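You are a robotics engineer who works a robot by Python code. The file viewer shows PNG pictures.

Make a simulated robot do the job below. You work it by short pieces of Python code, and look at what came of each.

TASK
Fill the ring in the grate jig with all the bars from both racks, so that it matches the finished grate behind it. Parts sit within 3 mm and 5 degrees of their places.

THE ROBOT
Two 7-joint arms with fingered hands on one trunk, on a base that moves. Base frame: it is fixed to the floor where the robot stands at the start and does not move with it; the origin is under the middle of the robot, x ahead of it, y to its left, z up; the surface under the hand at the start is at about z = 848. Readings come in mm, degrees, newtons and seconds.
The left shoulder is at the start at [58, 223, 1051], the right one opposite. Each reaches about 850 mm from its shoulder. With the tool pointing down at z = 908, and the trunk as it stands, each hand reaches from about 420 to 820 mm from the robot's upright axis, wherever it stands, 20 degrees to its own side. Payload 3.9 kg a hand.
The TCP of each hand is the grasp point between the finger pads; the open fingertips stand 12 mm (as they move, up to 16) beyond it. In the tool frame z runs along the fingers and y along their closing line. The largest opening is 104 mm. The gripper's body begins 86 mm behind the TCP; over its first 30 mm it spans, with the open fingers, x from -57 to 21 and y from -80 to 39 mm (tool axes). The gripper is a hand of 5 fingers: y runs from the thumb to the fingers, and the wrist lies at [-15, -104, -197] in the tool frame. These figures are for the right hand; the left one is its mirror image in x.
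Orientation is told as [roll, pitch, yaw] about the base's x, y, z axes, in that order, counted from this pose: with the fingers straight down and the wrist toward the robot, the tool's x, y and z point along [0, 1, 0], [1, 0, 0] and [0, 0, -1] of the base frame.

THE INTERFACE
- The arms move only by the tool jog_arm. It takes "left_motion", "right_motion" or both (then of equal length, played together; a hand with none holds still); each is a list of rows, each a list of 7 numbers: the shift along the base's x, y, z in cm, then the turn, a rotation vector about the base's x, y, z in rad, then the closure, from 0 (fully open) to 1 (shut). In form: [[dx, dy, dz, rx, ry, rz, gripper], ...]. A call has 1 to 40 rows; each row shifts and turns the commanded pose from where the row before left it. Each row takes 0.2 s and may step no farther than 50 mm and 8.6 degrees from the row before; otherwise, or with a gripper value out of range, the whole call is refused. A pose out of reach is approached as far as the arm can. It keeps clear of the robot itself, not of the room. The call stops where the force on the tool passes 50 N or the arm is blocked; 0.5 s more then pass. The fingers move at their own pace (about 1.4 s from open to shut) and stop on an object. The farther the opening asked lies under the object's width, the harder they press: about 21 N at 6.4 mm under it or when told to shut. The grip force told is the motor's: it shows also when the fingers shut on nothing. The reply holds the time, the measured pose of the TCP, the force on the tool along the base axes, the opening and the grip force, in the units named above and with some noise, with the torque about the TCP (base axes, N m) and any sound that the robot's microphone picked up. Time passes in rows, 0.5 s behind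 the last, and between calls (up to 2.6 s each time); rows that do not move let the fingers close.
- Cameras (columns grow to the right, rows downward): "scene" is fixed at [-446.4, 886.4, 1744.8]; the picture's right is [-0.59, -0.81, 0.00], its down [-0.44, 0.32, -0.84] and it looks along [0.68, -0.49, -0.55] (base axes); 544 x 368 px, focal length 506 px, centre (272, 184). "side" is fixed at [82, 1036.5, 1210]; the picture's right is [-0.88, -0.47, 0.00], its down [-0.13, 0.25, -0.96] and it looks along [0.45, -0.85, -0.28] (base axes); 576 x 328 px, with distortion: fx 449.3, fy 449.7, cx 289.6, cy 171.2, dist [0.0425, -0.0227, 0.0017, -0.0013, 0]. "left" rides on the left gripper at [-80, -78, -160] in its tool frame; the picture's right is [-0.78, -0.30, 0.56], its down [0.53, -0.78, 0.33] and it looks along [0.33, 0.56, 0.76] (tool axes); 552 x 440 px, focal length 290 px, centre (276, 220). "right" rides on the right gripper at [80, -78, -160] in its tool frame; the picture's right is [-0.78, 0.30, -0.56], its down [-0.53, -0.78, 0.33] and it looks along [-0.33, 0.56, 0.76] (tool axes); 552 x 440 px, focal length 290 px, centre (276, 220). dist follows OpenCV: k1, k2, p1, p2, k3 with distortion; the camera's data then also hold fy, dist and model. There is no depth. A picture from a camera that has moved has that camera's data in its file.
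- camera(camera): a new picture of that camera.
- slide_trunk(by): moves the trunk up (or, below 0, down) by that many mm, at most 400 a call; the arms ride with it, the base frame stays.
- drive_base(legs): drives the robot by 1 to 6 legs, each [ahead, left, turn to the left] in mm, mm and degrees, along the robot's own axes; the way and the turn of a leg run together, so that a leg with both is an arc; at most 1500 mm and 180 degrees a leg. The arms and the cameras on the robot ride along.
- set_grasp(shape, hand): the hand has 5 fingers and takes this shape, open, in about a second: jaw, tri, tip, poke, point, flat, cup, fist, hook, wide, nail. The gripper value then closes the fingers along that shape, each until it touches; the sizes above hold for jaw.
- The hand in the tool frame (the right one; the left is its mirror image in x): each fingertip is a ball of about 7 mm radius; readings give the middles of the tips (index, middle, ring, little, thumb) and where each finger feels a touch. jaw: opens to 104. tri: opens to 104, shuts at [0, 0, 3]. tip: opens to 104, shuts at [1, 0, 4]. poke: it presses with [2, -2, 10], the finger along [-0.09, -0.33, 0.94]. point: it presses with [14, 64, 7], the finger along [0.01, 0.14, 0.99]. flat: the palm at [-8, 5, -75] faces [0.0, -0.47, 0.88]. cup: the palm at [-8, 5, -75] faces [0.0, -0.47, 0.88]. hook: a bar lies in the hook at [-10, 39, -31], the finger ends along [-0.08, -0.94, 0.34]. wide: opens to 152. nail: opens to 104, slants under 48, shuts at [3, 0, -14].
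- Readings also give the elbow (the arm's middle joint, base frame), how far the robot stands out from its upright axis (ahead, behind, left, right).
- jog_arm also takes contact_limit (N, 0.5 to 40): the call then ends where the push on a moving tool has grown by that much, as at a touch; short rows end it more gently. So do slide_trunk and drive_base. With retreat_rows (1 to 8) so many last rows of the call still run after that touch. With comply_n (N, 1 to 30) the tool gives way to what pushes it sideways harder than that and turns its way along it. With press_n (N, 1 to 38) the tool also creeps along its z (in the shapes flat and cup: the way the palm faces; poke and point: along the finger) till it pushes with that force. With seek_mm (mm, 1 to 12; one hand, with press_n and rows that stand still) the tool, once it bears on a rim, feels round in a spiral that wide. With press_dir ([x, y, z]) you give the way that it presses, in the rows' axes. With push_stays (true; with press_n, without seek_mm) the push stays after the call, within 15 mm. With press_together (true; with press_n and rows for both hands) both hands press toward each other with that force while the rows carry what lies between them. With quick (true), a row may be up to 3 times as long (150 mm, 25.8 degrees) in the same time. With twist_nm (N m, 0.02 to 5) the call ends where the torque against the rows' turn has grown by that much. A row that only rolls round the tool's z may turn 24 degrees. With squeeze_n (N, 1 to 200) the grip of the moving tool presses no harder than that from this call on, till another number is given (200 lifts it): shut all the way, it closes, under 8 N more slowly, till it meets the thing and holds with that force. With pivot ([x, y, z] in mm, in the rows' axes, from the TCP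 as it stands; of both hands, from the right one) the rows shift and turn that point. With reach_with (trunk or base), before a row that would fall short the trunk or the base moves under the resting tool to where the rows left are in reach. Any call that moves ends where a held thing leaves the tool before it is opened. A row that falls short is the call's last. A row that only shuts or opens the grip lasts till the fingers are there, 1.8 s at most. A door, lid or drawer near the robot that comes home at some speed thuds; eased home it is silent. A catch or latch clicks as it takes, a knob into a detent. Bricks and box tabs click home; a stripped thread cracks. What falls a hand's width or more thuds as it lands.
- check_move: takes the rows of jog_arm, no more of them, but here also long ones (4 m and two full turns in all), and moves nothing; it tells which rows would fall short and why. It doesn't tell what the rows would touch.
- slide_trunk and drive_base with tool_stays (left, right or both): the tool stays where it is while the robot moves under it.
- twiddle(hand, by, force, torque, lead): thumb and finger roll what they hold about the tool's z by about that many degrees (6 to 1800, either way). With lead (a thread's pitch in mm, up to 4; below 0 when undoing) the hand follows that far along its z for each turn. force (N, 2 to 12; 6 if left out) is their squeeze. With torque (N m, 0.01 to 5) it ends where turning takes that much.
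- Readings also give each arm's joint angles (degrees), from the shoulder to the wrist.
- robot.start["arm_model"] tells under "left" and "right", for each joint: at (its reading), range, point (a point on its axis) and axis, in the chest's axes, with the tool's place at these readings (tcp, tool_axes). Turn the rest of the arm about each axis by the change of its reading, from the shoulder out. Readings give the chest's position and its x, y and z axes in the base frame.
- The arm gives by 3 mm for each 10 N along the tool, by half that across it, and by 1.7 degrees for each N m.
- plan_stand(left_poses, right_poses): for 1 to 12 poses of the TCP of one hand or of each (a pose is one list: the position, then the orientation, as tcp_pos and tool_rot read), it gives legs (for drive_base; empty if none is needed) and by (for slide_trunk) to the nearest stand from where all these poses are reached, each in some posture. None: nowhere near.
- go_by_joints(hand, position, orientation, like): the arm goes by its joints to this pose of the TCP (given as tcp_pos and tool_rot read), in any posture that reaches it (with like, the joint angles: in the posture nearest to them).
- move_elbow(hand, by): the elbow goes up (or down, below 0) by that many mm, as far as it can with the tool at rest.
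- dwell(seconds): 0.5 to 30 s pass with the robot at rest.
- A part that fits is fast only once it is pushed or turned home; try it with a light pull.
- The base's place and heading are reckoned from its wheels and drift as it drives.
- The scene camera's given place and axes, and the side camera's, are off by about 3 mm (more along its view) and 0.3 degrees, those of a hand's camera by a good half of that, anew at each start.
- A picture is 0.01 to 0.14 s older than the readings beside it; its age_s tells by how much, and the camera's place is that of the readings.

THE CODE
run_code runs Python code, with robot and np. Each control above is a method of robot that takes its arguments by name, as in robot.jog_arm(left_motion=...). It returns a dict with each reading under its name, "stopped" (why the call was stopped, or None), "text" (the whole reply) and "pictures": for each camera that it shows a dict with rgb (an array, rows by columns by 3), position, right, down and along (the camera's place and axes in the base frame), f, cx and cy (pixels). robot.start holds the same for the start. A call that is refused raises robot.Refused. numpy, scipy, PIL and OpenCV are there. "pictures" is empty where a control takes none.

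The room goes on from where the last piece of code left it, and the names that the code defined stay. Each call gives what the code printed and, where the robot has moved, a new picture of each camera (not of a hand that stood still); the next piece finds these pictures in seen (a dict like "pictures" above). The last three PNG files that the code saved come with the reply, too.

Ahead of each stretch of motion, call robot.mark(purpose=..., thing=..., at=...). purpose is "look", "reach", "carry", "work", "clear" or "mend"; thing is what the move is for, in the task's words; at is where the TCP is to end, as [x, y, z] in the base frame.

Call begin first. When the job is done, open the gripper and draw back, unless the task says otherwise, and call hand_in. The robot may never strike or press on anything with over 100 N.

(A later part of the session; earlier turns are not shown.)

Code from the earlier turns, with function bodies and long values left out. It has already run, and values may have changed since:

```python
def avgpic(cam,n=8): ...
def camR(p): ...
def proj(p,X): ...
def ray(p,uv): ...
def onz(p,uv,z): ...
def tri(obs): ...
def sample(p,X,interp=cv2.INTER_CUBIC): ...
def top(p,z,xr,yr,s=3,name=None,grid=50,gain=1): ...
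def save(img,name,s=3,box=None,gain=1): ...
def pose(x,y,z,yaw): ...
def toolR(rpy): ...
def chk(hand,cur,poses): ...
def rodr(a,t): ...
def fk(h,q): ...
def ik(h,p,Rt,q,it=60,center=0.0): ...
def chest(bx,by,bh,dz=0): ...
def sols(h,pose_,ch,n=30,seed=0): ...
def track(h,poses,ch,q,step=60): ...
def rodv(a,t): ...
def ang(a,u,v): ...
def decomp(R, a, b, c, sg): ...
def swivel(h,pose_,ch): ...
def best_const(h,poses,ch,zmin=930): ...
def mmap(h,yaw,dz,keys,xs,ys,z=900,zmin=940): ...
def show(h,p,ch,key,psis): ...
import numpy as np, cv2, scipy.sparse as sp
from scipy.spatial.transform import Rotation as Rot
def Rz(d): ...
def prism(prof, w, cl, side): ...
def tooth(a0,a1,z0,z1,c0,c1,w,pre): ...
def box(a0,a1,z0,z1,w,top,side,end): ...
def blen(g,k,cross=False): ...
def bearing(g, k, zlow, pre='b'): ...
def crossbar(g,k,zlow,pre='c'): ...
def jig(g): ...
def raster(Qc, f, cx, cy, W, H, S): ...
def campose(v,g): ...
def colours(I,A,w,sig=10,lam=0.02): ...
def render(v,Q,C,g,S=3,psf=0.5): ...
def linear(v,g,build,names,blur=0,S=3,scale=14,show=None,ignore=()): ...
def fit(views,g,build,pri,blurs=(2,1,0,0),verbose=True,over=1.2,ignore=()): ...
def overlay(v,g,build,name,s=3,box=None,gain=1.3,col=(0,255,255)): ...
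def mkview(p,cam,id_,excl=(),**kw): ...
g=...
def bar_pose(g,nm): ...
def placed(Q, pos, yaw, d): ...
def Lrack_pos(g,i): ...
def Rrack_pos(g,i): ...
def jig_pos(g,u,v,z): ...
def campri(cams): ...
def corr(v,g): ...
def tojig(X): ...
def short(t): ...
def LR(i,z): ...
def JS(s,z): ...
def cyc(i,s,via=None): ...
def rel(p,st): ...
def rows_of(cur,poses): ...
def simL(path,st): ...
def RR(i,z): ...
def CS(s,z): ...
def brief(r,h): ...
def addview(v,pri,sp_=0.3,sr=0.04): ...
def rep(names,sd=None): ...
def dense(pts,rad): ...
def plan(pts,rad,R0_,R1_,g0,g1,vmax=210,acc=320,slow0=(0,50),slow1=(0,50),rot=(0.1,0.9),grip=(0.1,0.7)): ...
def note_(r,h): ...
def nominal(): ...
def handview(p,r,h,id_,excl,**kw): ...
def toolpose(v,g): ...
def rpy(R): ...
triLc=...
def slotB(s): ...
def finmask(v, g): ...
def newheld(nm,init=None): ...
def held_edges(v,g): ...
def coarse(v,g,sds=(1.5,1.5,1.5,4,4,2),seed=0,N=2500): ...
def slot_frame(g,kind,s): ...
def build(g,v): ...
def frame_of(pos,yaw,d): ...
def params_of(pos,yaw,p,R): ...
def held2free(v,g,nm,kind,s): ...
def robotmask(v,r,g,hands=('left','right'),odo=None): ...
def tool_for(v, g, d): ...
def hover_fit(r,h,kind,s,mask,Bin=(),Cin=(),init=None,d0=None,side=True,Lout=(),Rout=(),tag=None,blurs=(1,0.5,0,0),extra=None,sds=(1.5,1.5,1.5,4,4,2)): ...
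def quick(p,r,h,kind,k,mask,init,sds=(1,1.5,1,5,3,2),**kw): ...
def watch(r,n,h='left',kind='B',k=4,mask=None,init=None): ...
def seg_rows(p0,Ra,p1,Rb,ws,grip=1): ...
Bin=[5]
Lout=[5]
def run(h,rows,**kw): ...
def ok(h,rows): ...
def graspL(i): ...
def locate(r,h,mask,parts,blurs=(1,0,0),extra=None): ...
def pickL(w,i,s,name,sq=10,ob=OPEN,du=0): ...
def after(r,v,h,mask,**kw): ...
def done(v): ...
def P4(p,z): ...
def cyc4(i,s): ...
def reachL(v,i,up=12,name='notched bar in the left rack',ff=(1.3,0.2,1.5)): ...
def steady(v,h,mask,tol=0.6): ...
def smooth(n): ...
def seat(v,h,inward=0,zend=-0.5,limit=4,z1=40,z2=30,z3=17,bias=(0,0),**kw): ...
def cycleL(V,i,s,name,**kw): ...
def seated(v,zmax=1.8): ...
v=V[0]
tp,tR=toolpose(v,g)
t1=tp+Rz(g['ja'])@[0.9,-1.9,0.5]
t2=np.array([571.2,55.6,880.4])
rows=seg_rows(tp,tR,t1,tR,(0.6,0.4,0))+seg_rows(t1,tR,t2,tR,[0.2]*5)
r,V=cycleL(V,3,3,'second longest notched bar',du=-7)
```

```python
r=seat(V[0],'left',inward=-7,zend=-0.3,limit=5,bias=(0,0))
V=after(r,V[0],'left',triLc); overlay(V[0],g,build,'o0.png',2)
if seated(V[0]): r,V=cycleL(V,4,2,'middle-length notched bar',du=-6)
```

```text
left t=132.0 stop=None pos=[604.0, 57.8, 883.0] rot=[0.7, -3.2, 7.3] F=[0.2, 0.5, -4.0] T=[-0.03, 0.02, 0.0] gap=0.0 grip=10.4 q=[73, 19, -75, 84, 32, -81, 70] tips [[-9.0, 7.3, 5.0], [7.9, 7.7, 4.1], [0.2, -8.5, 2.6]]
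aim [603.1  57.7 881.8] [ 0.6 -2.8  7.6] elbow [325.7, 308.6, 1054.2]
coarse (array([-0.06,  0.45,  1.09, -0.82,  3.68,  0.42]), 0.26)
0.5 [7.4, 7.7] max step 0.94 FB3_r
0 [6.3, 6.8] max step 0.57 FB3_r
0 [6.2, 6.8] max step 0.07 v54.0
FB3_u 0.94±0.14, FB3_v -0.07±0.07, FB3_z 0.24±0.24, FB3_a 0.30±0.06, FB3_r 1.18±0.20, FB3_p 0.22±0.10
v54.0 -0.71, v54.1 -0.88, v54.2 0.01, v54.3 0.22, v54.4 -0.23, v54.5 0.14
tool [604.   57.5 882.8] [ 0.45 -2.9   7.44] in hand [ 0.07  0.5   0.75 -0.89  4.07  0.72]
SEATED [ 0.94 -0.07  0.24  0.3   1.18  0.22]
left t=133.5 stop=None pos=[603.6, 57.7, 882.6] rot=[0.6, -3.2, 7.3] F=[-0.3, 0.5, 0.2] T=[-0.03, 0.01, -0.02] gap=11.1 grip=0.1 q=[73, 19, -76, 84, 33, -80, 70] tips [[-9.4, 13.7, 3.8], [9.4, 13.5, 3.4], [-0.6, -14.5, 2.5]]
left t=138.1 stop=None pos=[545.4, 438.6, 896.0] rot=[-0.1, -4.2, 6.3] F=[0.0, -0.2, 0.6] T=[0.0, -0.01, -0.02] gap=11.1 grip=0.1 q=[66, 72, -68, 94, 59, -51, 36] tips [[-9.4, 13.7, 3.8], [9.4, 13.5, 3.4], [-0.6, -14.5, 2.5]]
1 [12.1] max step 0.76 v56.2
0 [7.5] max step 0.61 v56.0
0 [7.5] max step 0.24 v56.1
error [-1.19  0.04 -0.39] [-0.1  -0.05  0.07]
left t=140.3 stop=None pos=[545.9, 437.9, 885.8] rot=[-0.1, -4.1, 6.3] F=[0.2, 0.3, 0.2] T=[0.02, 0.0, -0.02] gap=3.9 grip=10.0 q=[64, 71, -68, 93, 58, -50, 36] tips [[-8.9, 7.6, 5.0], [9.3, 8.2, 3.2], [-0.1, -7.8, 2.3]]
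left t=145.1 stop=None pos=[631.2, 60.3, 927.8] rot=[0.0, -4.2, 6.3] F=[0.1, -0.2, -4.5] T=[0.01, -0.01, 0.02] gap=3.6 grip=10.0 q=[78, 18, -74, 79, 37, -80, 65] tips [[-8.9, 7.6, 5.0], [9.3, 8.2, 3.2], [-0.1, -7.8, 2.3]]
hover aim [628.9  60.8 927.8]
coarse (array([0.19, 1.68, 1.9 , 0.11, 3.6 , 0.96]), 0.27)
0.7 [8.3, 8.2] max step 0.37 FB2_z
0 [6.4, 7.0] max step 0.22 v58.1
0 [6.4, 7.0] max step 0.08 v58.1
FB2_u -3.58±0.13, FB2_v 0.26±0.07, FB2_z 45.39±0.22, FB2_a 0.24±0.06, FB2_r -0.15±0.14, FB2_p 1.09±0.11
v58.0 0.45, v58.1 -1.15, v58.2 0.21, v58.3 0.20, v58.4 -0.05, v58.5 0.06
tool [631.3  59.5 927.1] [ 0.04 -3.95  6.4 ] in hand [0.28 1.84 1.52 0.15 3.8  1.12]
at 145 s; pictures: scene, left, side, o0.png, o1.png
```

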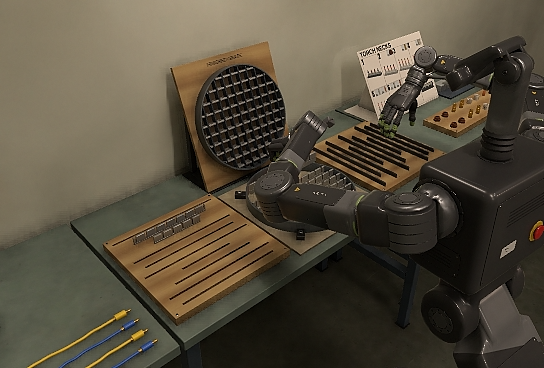

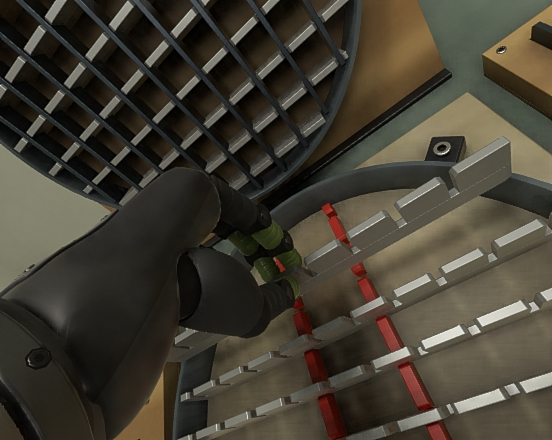

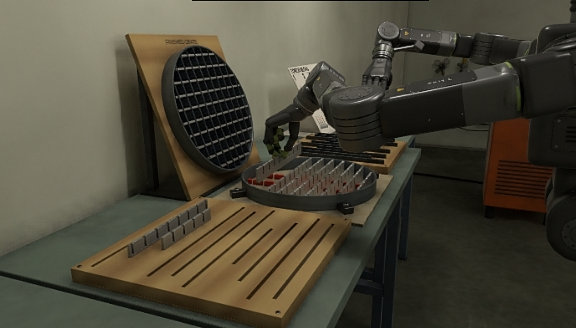

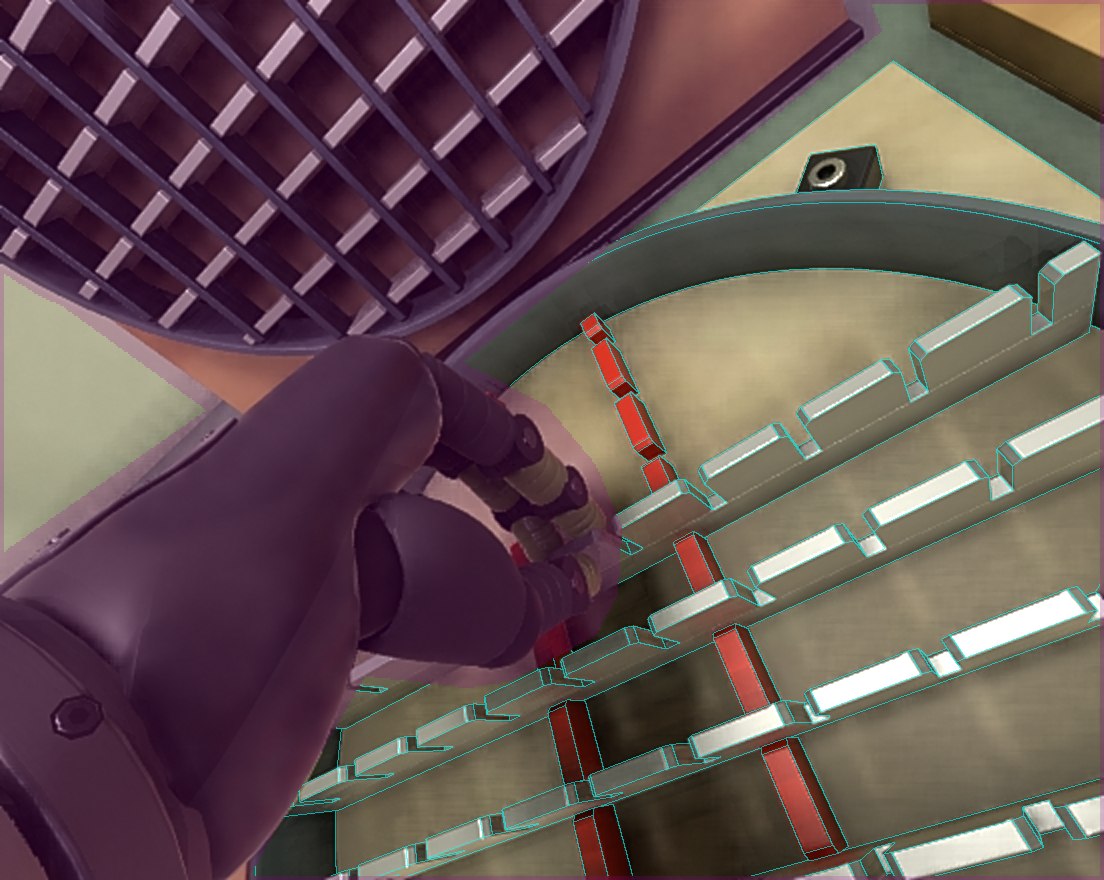

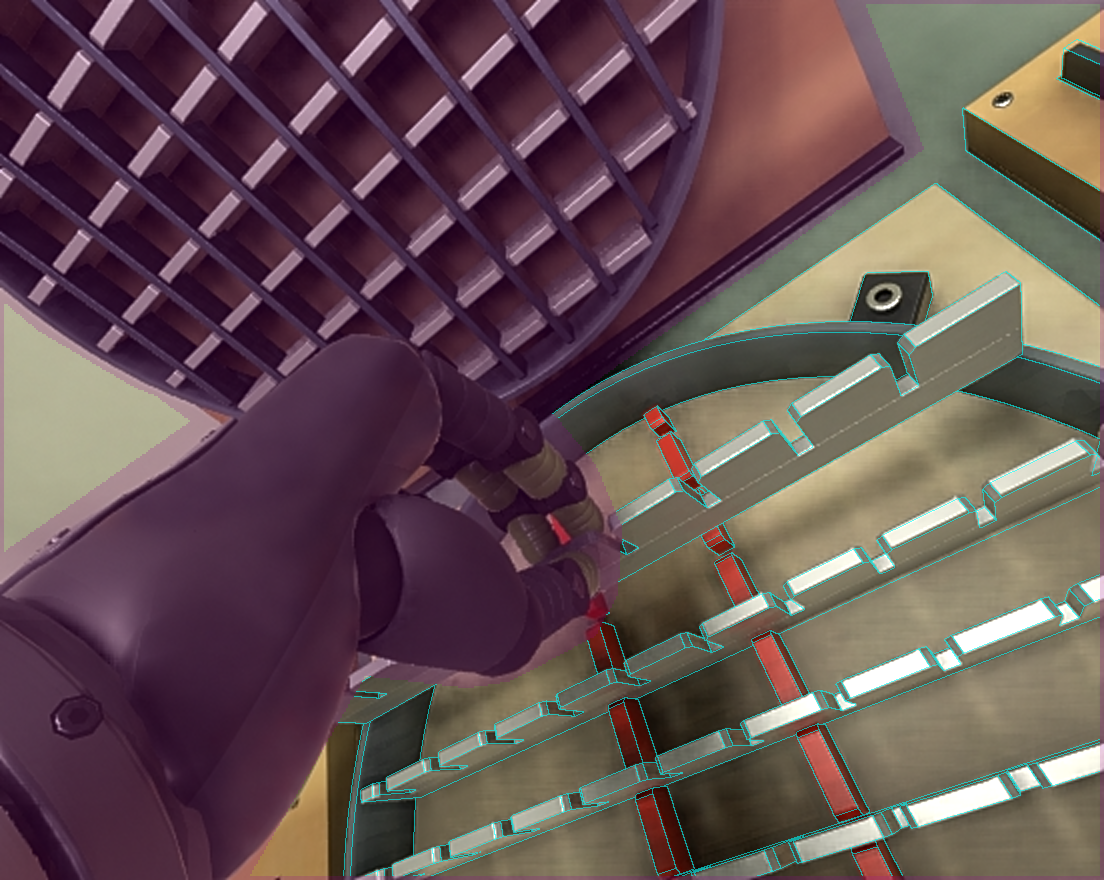

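```python
r=seat(V[0],'left',inward=-5,zend=-0.5,limit=5,bias=(-0.3,0))
V=after(r,V[0],'left',triLc); overlay(V[0],g,build,'o0.png',1)
if seated(V[0]): r,V=cycleL(V,1,1,'second shortest notched bar',du=-6)
```

```text
left t=148.0 stop=None pos=[634.2, 61.2, 883.0] rot=[1.4, -3.9, 5.7] F=[1.2, -0.2, -2.4] T=[0.0, -0.05, 0.02] gap=4.0 grip=10.0 q=[74, 17, -76, 76, 33, -76, 65] tips [[-8.9, 7.6, 5.0], [9.3, 8.2, 3.2], [-0.1, -7.8, 2.3]]
aim [634.5  59.6 881.2] [ 1.1 -3.8  6.1] elbow [330.4, 300.7, 1059.2]
coarse (array([0.19, 1.52, 1.6 , 0.55, 0.74, 1.22]), 0.276)
0.5 [8.0, 7.9] max step 0.75 FB2_r
0 [6.6, 6.9] max step 0.28 FB2_r
0 [6.6, 6.9] max step 0.13 FB2_r
FB2_u -1.24±0.13, FB2_v 1.15±0.06, FB2_z -0.13±0.21, FB2_a 0.29±0.06, FB2_r -2.67±0.22, FB2_p 0.16±0.10
v59.0 0.46, v59.1 -0.14, v59.2 0.68, v59.3 0.19, v59.4 -0.09, v59.5 0.16
tool [633.5  60.8 881.7] [ 1.25 -3.75  6.  ] in hand [0.19 1.68 1.38 0.55 1.09 1.38]
SEATED [-1.24  1.15 -0.13  0.29 -2.67  0.16]
left t=149.3 stop=None pos=[634.3, 60.9, 882.8] rot=[1.5, -3.9, 5.7] F=[0.4, -0.5, -0.1] T=[-0.01, -0.01, 0.01] gap=11.6 grip=0.0 q=[74, 17, -76, 76, 33, -76, 65] tips [[-9.0, 11.8, 4.4], [8.4, 12.8, 3.7], [-0.4, -11.6, 2.0]]
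left t=153.4 stop=None pos=[645.9, 450.4, 898.4] rot=[0.2, -4.4, 5.9] F=[-0.1, 0.4, -0.4] T=[0.01, -0.01, 0.02] gap=13.3 grip=0.1 q=[70, 53, -64, 65, 63, -51, 18] tips [[-9.0, 11.8, 4.4], [8.4, 13.4, 2.7], [0.3, -13.6, 1.2]]
1 [11.1] max step 0.53 v61.1
0 [7.5] max step 1.61 v61.1
0 [7.0] max step 0.26 v61.0
error [-1.29  0.43  0.67] [ 0.03 -0.77 -0.39]
left t=156.3 stop=None pos=[648.3, 450.1, 885.7] rot=[0.2, -3.4, 6.4] F=[0.0, 0.0, 0.4] T=[0.0, 0.01, 0.04] gap=1.7 grip=10.1 q=[70, 52, -64, 63, 62, -51, 18] tips [[-9.6, 7.4, 3.5], [9.1, 6.7, 3.7], [0.8, -9.8, 2.2]]
left t=160.6 stop=None pos=[661.8, 62.3, 930.3] rot=[0.3, -3.4, 6.4] F=[-0.9, -0.6, -3.6] T=[-0.01, 0.0, 0.0] gap=1.1 grip=10.4 q=[80, 15, -74, 69, 39, -76, 60] tips [[-7.9, 6.3, 3.7], [8.8, 7.5, 3.9], [0.8, -9.8, 2.2]]
hover aim [660.7  64.3 927.8]
coarse (array([-0.64,  0.26,  2.61, -4.39,  2.99,  0.79]), 0.261)
0.7 [7.9, 8.5] max step 0.40 FB1_p
0 [6.3, 7.1] max step 0.20 FB1_r
0 [6.2, 7.1] max step 0.08 FB1_r
FB1_u -6.54±0.15, FB1_v -1.97±0.07, FB1_z 48.82±0.29, FB1_a -4.52±0.08, FB1_r -0.97±0.19, FB1_p 0.75±0.17
v63.0 0.51, v63.1 1.98, v63.2 0.17, v63.3 -0.48, v63.4 0.23, v63.5 0.02
tool [661.3  62.2 929.7] [ 0.26 -3.9   6.23] in hand [-0.82  0.17  2.5  -4.46  2.89  1.31]
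at 161 s; pictures: scene, left, side, o0.png, o1.png
```

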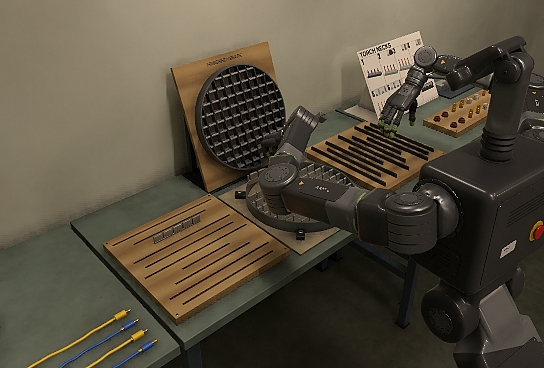

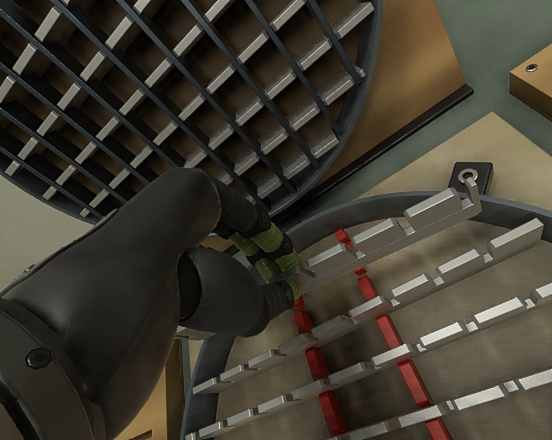

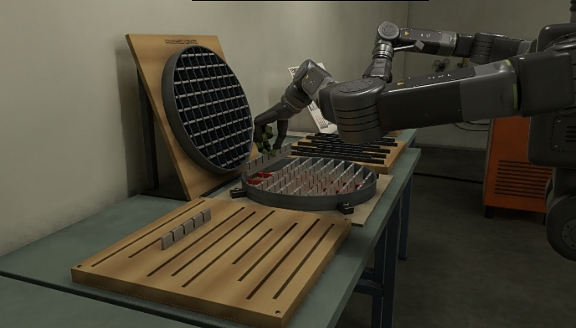

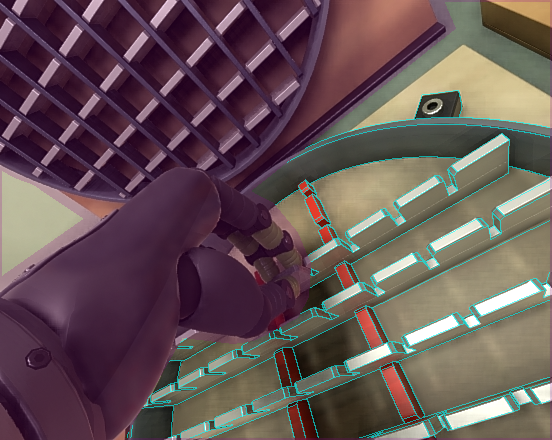

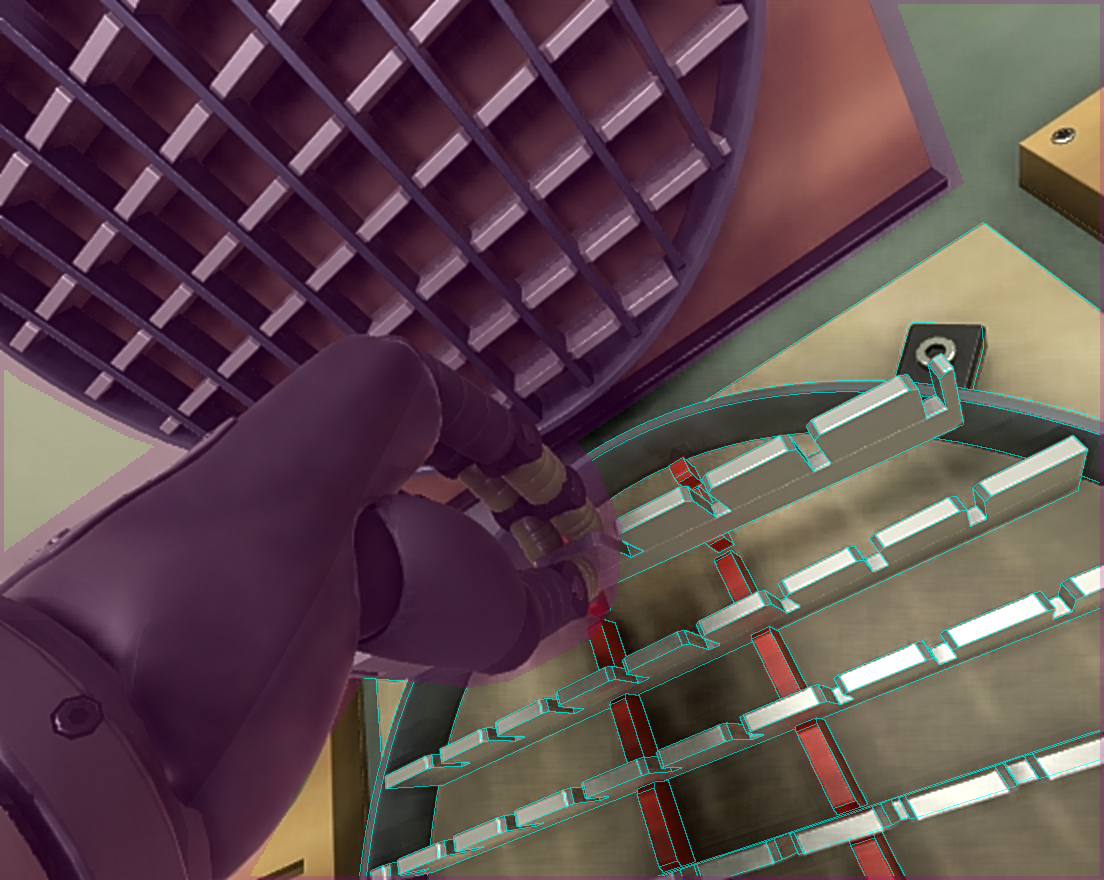

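```python
def refit(V,bars=(),blurs=(0.5,0,0,0),vs=0.4,show=True):
    v=V[0]; pr={}; addview(v,pr,0.9,0.15)
    if v.get('free'):
        nm=v['free'][0]
        for a in 'uvzarp': pr[nm+'_'+a]=(g[nm+'_'+a],3)
    for b in bars:
        for a,s_ in zip('uvar',(0.6,vs,0.4,1.5)): pr[b+'_'+a]=(g[b+'_'+a] if a=='v' else 0,s_)
    sd=fit(V,g,build,pr,blurs,over=1.2)
    if show: rep(pr,sd)
    if v.get('free'):
        nm,kind,s=v['free']; tp_,tR_=toolpose(v,g); p,R=frame_of(*slot_frame(g,kind,s),bar_pose(g,nm)); F=tR_@np.diag([1,-1,-1.])
        v['inhand']=params_of(np.zeros(3),0,F.T@(p-tp_),F.T@R); print('tool',np.round(tp_,1),np.round(rpy(tR_),2),'in hand',np.round(v['inhand'],2))
refit(V,['B2','B3','B4'],(1,0.5,0,0,0)); overlay(V[0],g,build,'o1.png',4,(250,90,552,440))
```

```text
1 [7.9, 8.7] max step 0.80 v63.0
0.5 [7.2, 8.1] max step 0.30 FB1_r
0 [6.0, 7.1] max step 0.09 B2_r
0 [6.0, 7.1] max step 0.05 B3_r
0 [6.0, 7.1] max step 0.02 B3_r
v63.0 -0.20±0.18, v63.1 1.07±0.20, v63.2 0.37±0.11, v63.3 -0.22±0.05, v63.4 0.11±0.04, v63.5 0.12±0.02, FB1_u -6.38±0.17, FB1_v -1.79±0.08, FB1_z 48.99±0.30, FB1_a -4.35±0.08, FB1_r -0.75±0.19, FB1_p 0.84±0.17, B2_u 0.13±0.07, B2_v 1.10±0.05, B2_a 0.18±0.03, B2_r -0.41±0.20, B3_u -0.03±0.07, B3_v -0.14±0.05, B3_a 0.25±0.03, B3_r -0.48±0.15, B4_u -0.36±0.07, B4_v 0.01±0.07, B4_a -0.07±0.04, B4_r 0.14±0.17
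tool [661.5  62.4 929.8] [ 0.18 -3.67  6.41] in hand [-0.82  0.16  2.51 -4.46  2.9   1.31]
at 161 s; pictures: o1.png
```

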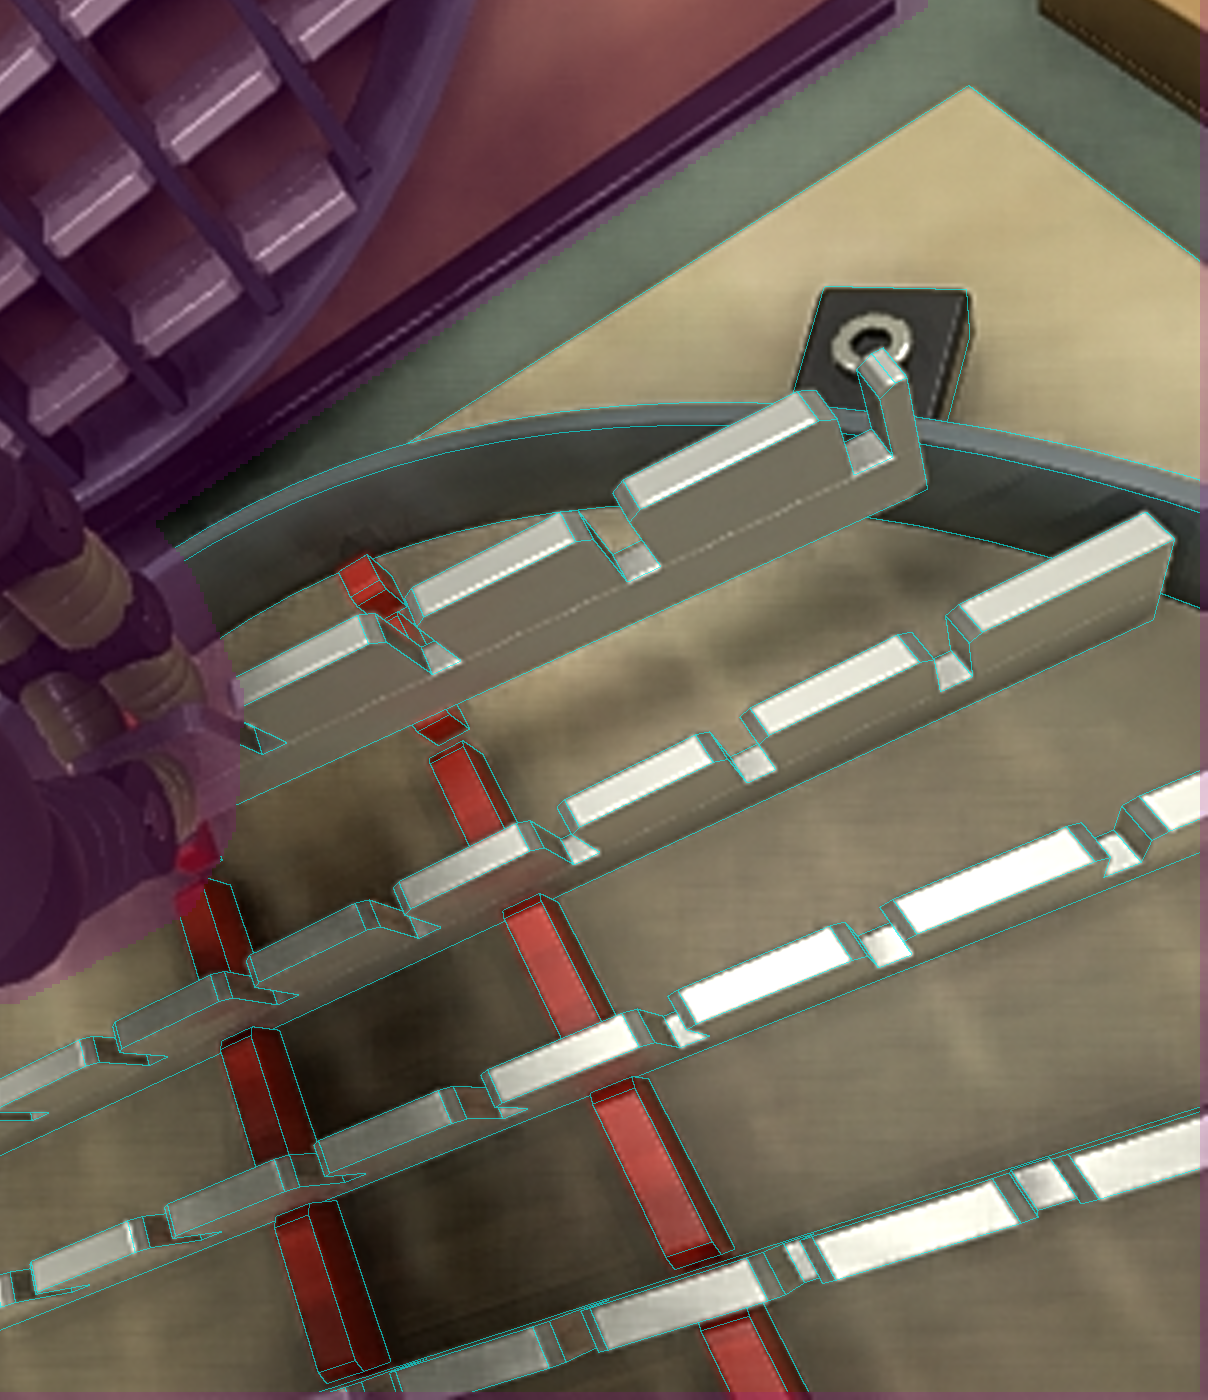

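```python
def goto(v,h,d,n=None,**kw):
    tp,tR=toolpose(v,g); t1,R1=tool_for(v,g,d); an=np.degrees(Rot.from_matrix(R1@tR.T).magnitude())
    n=n or int(np.clip(max(2+an,np.linalg.norm(t1-tp)/5+1),3,8)); rows=seg_rows(tp,tR,t1,R1,smooth(n))
    return run(h,rows,**kw) if ok(h,rows) else None
r=goto(V[0],'left',[-7,0,25,0,0,0],n=7)
V=after(r,V[0],'left',triLc); refit(V,['B2','B3'],(0,0),show=False); rep(['FB1_'+a for a in 'uvzarp'])
def finish(v,h,zend,z3=17,limit=5,bias=(0,0),**kw):
    tp,tR=toolpose(v,g); t3,R1=tool_for(v,g,[bias[0],bias[1],z3,0,0,0]); t4,_=tool_for(v,g,[bias[0],bias[1],zend,0,0,0])
    n=max(2,int(np.ceil(abs(z3-zend)/5))); rows=seg_rows(tp,tR,t3,R1,smooth(4))+seg_rows(t3,R1,t4,R1,[1/n]*n)
    r=run(h,rows,contact_limit=limit,**kw); print('aim',np.round(t4,1),np.round(rpy(R1),1)); return r
d=bar_pose(g,'FB1')
if abs(d[3])<2.5 and abs(d[5])<2:
    r=finish(V[0],'left',-0.5,limit=4.5); V=after(r,V[0],'left',triLc); overlay(V[0],g,build,'o0.png',2); seated(V[0])
```

```text
left t=162.5 stop=None pos=[664.0, 64.0, 904.8] rot=[0.9, -2.7, 10.5] F=[0.3, -0.2, -2.7] T=[0.01, 0.01, -0.01] gap=1.0 grip=9.8 q=[78, 13, -75, 66, 37, -76, 64] tips [[-7.9, 6.3, 3.7], [8.8, 7.5, 3.9], [1.3, -7.7, 3.7]]
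coarse (array([-0.73,  0.11,  2.28, -4.46,  3.35,  1.21]), 0.278)
0.5 [7.6, 8.1] max step 0.44 FB1_p
0 [6.4, 7.1] max step 0.10 FB1_z
0 [6.3, 7.1] max step 0.04 v64.1
FB1_u -4.75±0.14, FB1_v 0.07±0.06, FB1_z 23.63±0.28, FB1_a -0.32±0.08, FB1_r 0.70±0.17, FB1_p 0.65±0.17
v64.0 -0.23, v64.1 0.95, v64.2 -0.05, v64.3 -0.17, v64.4 0.05, v64.5 0.20
tool [662.7  64.5 904.7] [ 0.72 -2.93 10.58] in hand [-0.67  0.13  2.26 -4.63  3.56  1.61]
0 [6.3, 7.1] max step 0.23 v64.1
0 [6.3, 7.1] max step 0.06 v64.1
tool [662.8  64.5 904.6] [ 0.72 -2.83 10.53] in hand [-0.68  0.14  2.27 -4.63  3.57  1.61]
FB1_u -4.63, FB1_v 0.02, FB1_z 23.60, FB1_a -0.37, FB1_r 0.80, FB1_p 0.66
left t=164.4 stop=None pos=[666.7, 65.1, 882.3] rot=[1.5, -3.4, 11.0] F=[1.5, 0.0, -2.1] T=[0.02, -0.02, -0.02] gap=0.7 grip=10.2 q=[77, 12, -76, 64, 34, -74, 65] tips [[-7.9, 6.3, 3.7], [8.8, 7.5, 3.9], [1.3, -7.7, 3.7]]
aim [667.5  65.  880.6] [ 1.3 -3.7 10.9]
coarse (array([-0.52, -0.03,  2.43, -4.81,  0.97,  1.55]), 0.281)
0.5 [7.7, 8.1] max step 0.62 FB1_r
0 [6.4, 7.1] max step 0.43 FB1_r
0 [6.4, 7.1] max step 0.11 FB1_r
FB1_u -1.18±0.18, FB1_v 0.13±0.06, FB1_z 0.18±0.32, FB1_a -0.14±0.12, FB1_r -1.97±0.22, FB1_p 0.31±0.20
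v65.0 -0.10, v65.1 0.55, v65.2 0.56, v65.3 -0.01, v65.4 -0.14, v65.5 0.11
tool [666.1  65.  881.2] [ 1.32 -3.38 11.01] in hand [-0.53  0.04  2.26 -4.89  1.28  1.92]
SEATED [-1.18  0.13  0.18 -0.14 -1.97  0.31]
at 164 s; pictures: scene, left, side, o0.png
```

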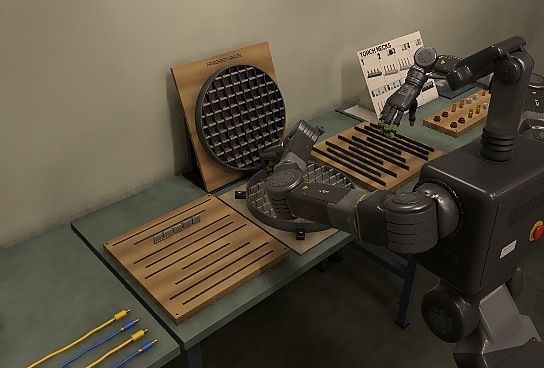

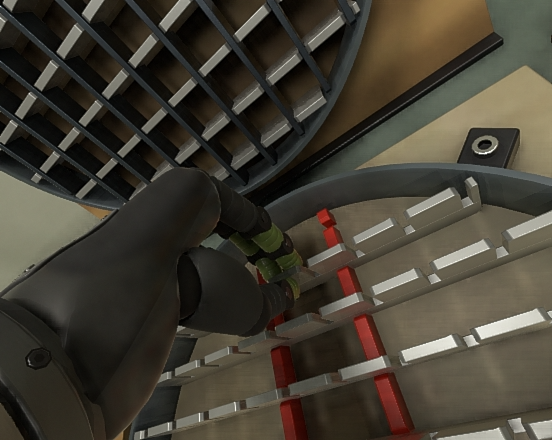

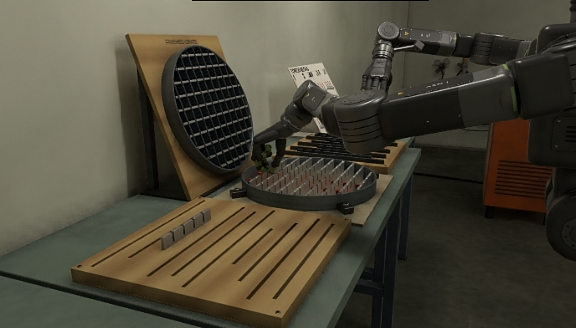

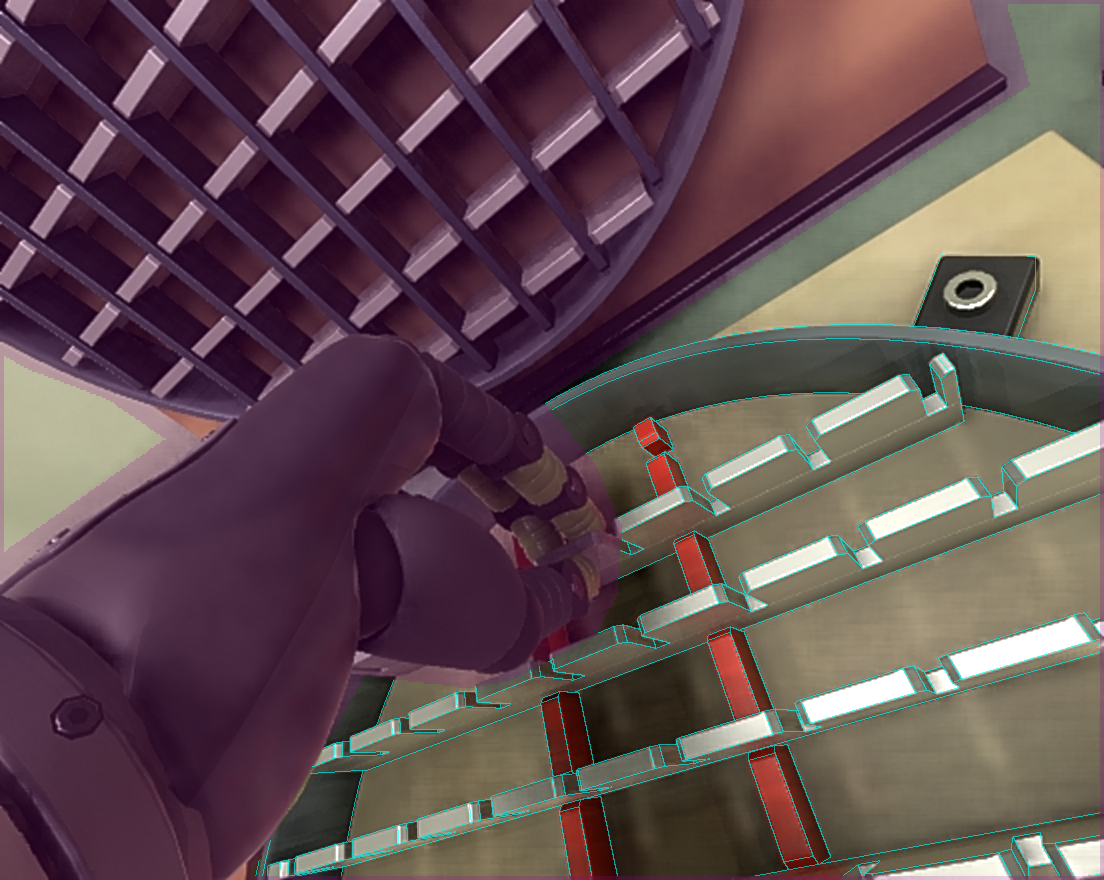

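```python
def graspL(i): return Lrack_pos(g,i)+Rz(g['la'])@[-0.3,0,-1.0]
r,V=cycleL(V,2,0,'last short notched bar',du=-6)
refit(V,['B1','B2','B3'],(0.5,0,0))
```

```text
left t=166.6 stop=None pos=[664.9, 66.4, 880.5] rot=[1.5, -3.4, 11.0] F=[0.1, 0.1, -0.5] T=[-0.01, 0.02, -0.02] gap=11.9 grip=0.1 q=[76, 12, -76, 64, 34, -74, 65] tips [[-8.5, 12.5, 4.6], [9.3, 11.3, 4.1], [-0.1, -14.2, 2.9]]
left t=171.2 stop=None pos=[614.5, 445.8, 896.7] rot=[0.2, -4.2, 6.3] F=[0.5, -0.4, 0.3] T=[-0.01, 0.03, -0.03] gap=12.0 grip=0.1 q=[69, 60, -66, 75, 61, -51, 25] tips [[-8.5, 12.5, 4.6], [9.3, 11.3, 4.1], [-0.1, -14.2, 2.9]]
1 [9.5] max step 0.62 v67.2
0 [7.8] max step 0.58 v67.1
0 [7.7] max step 0.41 v67.1
error [ 0.43  0.23 -0.79] [ 0.45 -0.58  0.19]
left t=173.5 stop=None pos=[613.1, 445.4, 886.5] rot=[-0.1, -3.9, 6.4] F=[0.7, 0.0, -0.4] T=[-0.04, 0.0, 0.01] gap=0.4 grip=10.0 q=[68, 59, -66, 75, 62, -50, 25] tips [[-8.9, 5.8, 5.9], [9.2, 7.4, 3.5], [-0.2, -9.1, 2.9]]
left t=178.5 stop=None pos=[692.6, 65.7, 927.8] rot=[-0.1, -3.8, 5.8] F=[0.0, -0.2, -2.0] T=[0.0, 0.02, 0.02] gap=0.0 grip=10.1 q=[81, 11, -74, 58, 41, -70, 55] tips [[-8.9, 6.1, 3.8], [9.2, 7.4, 3.5], [-0.2, -9.1, 2.9]]
hover aim [692.5  67.7 927.8]
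coarse (array([-1.58, -0.11,  3.33, -4.  ,  2.84, -0.75]), 0.263)
0.7 [8.1, 8.6] max step 0.47 FB0_r
0 [6.5, 7.3] max step 0.36 FB0_z
0 [6.5, 7.3] max step 0.06 v69.1
FB0_u -7.52±0.42, FB0_v -1.86±0.16, FB0_z 47.66±0.76, FB0_a -4.55±0.24, FB0_r -0.37±0.31, FB0_p -0.81±0.36
v69.0 -0.69, v69.1 -0.03, v69.2 0.55, v69.3 -0.03, v69.4 -0.09, v69.5 0.05
tool [692.8  65.9 927.6] [-0.2  -3.73  5.83] in hand [-1.45 -0.05  3.42 -4.19  3.37 -0.73]
0.5 [7.7, 8.3] max step 0.73 B1_r
0 [6.4, 7.3] max step 0.29 FB0_z
0 [6.4, 7.3] max step 0.05 FB0_p
v69.0 -0.10±0.21, v69.1 0.50±0.30, v69.2 0.36±0.18, v69.3 -0.13±0.07, v69.4 0.10±0.06, v69.5 0.13±0.04, FB0_u -7.74±0.44, FB0_v -1.79±0.17, FB0_z 47.66±0.76, FB0_a -4.47±0.25, FB0_r -0.57±0.31, FB0_p -0.90±0.36, B1_u -0.05±0.06, B1_v 0.29±0.07, B1_a -0.03±0.04, B1_r -0.63±0.20, B2_u 0.15±0.07, B2_v 1.17±0.05, B2_a 0.24±0.04, B2_r -0.60±0.16, B3_u -0.06±0.07, B3_v -0.20±0.07, B3_a 0.42±0.05, B3_r -0.43±0.17
tool [692.6  66.  927.6] [-0.13 -3.94  5.9 ] in hand [-1.45 -0.06  3.41 -4.18  3.37 -0.74]
at 178 s; pictures: scene, left, side, o1.png
```

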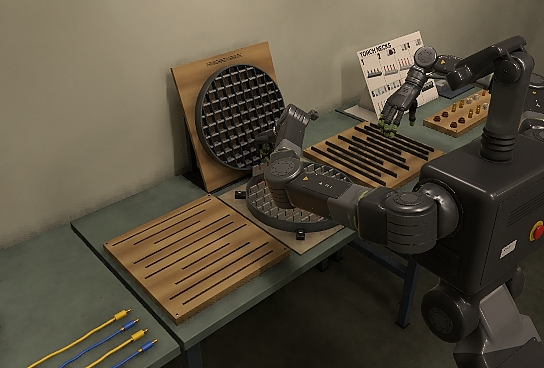

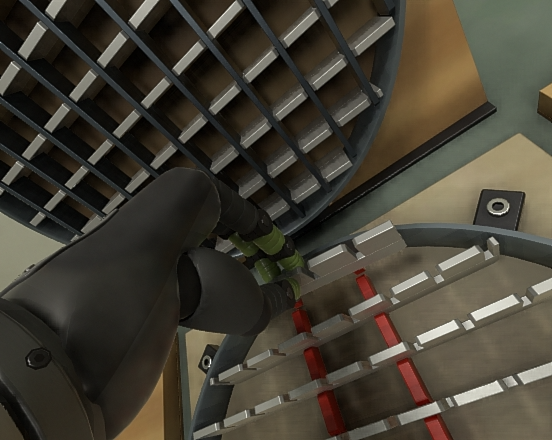

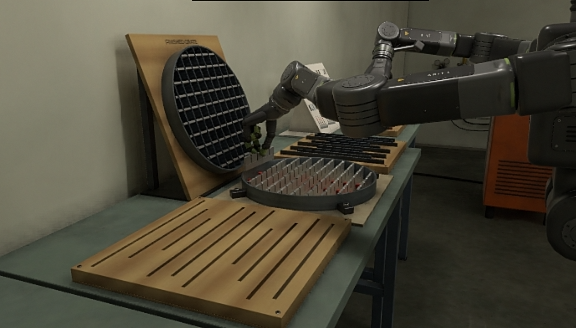

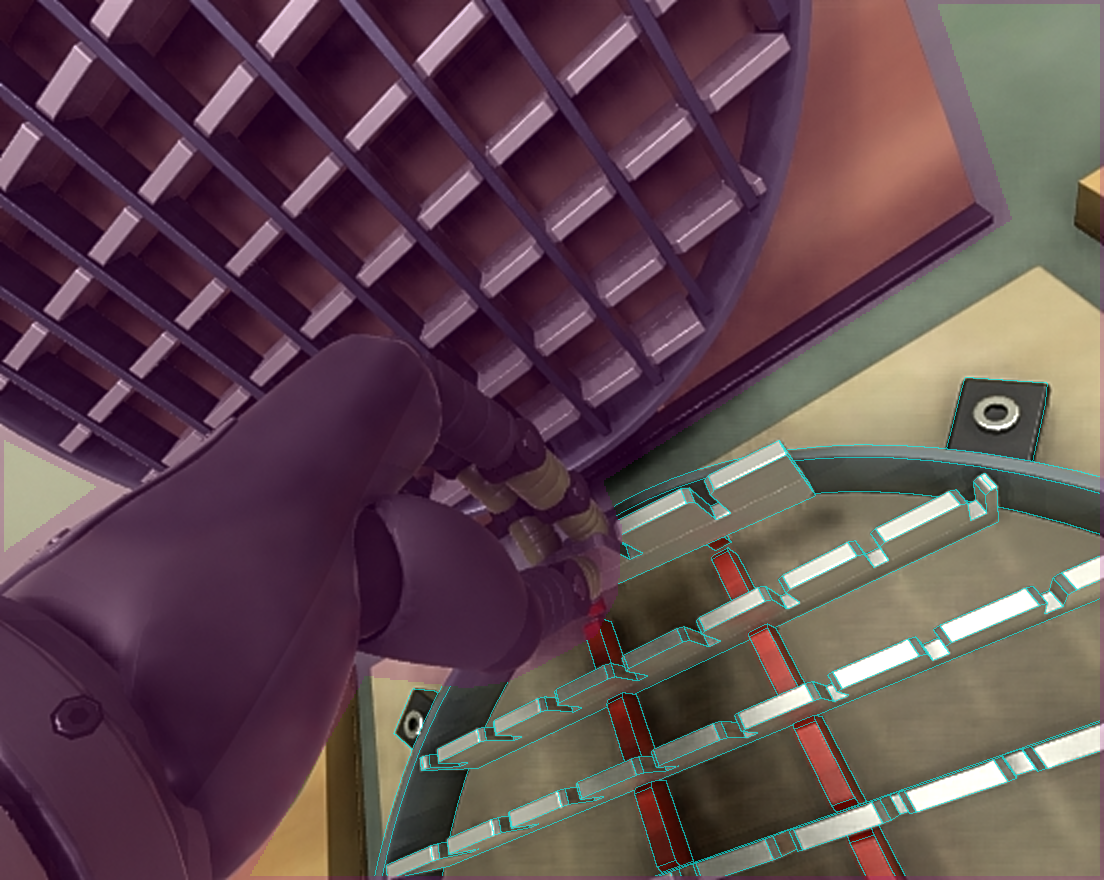

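```python
r=goto(V[0],'left',[-5,0.2,25,0,0,0],n=7)
V=after(r,V[0],'left',triLc); refit(V,['B1','B2'],(0,0),show=False); rep(['FB0_'+a for a in 'uvzarp'])
d=bar_pose(g,'FB0')
if abs(d[3])<2.5 and abs(d[5])<2:
    r=finish(V[0],'left',4.0,limit=3,bias=(0,0.2)); V=after(r,V[0],'left',triLc); overlay(V[0],g,build,'o0.png',2); seated(V[0],6); print(r['left_touch'])
    save(avgpic('side',5)['rgb'],'z1.png',12,(220,110,310,200),gain=2)
```

```text
left t=180.2 stop=None pos=[696.2, 69.3, 905.1] rot=[-0.7, -3.1, 10.3] F=[0.5, 0.0, -1.9] T=[0.02, 0.04, 0.01] gap=0.0 grip=9.7 q=[80, 10, -74, 56, 39, -70, 59] tips [[-8.9, 6.1, 3.8], [9.2, 7.4, 3.5], [-0.2, -9.1, 2.9]]
coarse (array([-1.95, -0.31,  4.01, -3.91,  2.92, -0.87]), 0.329)
0.5 [7.8, 8.3] max step 0.38 FB0_r
0 [6.4, 7.3] max step 0.27 FB0_z
0 [6.4, 7.3] max step 0.13 FB0_z
FB0_u -5.33±0.35, FB0_v 1.49±0.14, FB0_z 25.33±0.65, FB0_a 0.28±0.21, FB0_r -0.56±0.22, FB0_p -0.28±0.35
v70.0 -0.09, v70.1 0.87, v70.2 0.35, v70.3 -0.23, v70.4 0.14, v70.5 0.17
tool [695.   69.7 904.9] [-0.81 -3.41 10.34] in hand [-1.87 -0.12  3.79 -3.83  2.9  -0.86]
0 [6.4, 7.3] max step 0.29 v70.1
0 [6.4, 7.3] max step 0.08 FB0_z
tool [695.2  69.7 904.8] [-0.82 -3.29 10.28] in hand [-1.83 -0.08  3.66 -3.8   2.91 -0.9 ]
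FB0_u -5.12, FB0_v 1.44, FB0_z 25.11, FB0_a 0.25, FB0_r -0.42, FB0_p -0.30
left t=182.1 stop=None pos=[699.5, 68.5, 885.2] rot=[-1.0, -2.8, 10.2] F=[-1.2, 0.1, 1.1] T=[0.0, -0.04, 0.04] gap=0.2 grip=10.3 q=[78, 8, -74, 52, 38, -67, 58] tips [[-9.0, 4.7, 3.3], [9.2, 7.4, 3.5], [-0.2, -9.1, 2.9]]
aim [700.4  68.9 883.7] [-1.1 -2.8 10. ]
coarse (array([-2.05, -0.41,  4.2 , -5.37,  2.54, -0.27]), 0.289)
0.5 [8.2, 8.3] max step 1.17 FB0_r
0 [6.7, 7.3] max step 0.26 v71.1
0 [6.7, 7.3] max step 0.10 FB0_p
FB0_u -1.58±0.34, FB0_v -0.63±0.11, FB0_z 6.71±0.67, FB0_a -1.33±0.24, FB0_r -1.32±0.38, FB0_p 1.29±0.42
v71.0 0.31, v71.1 0.32, v71.2 0.30, v71.3 -0.18, v71.4 0.07, v71.5 0.15
tool [699.8  68.5 885. ] [-1.12 -3.02 10.32] in hand [-2.75 -0.44  5.15 -5.33  1.79  0.46]
NOT SEATED [-1.58 -0.63  6.71 -1.33 -1.32  1.29]
[[-9.3, 0.0, 4.2], [9.1, 7.6, 2.6], None, None, [0.7, -4.5, 3.6]]
at 182 s; pictures: scene, left, side, o0.png, z1.png
```

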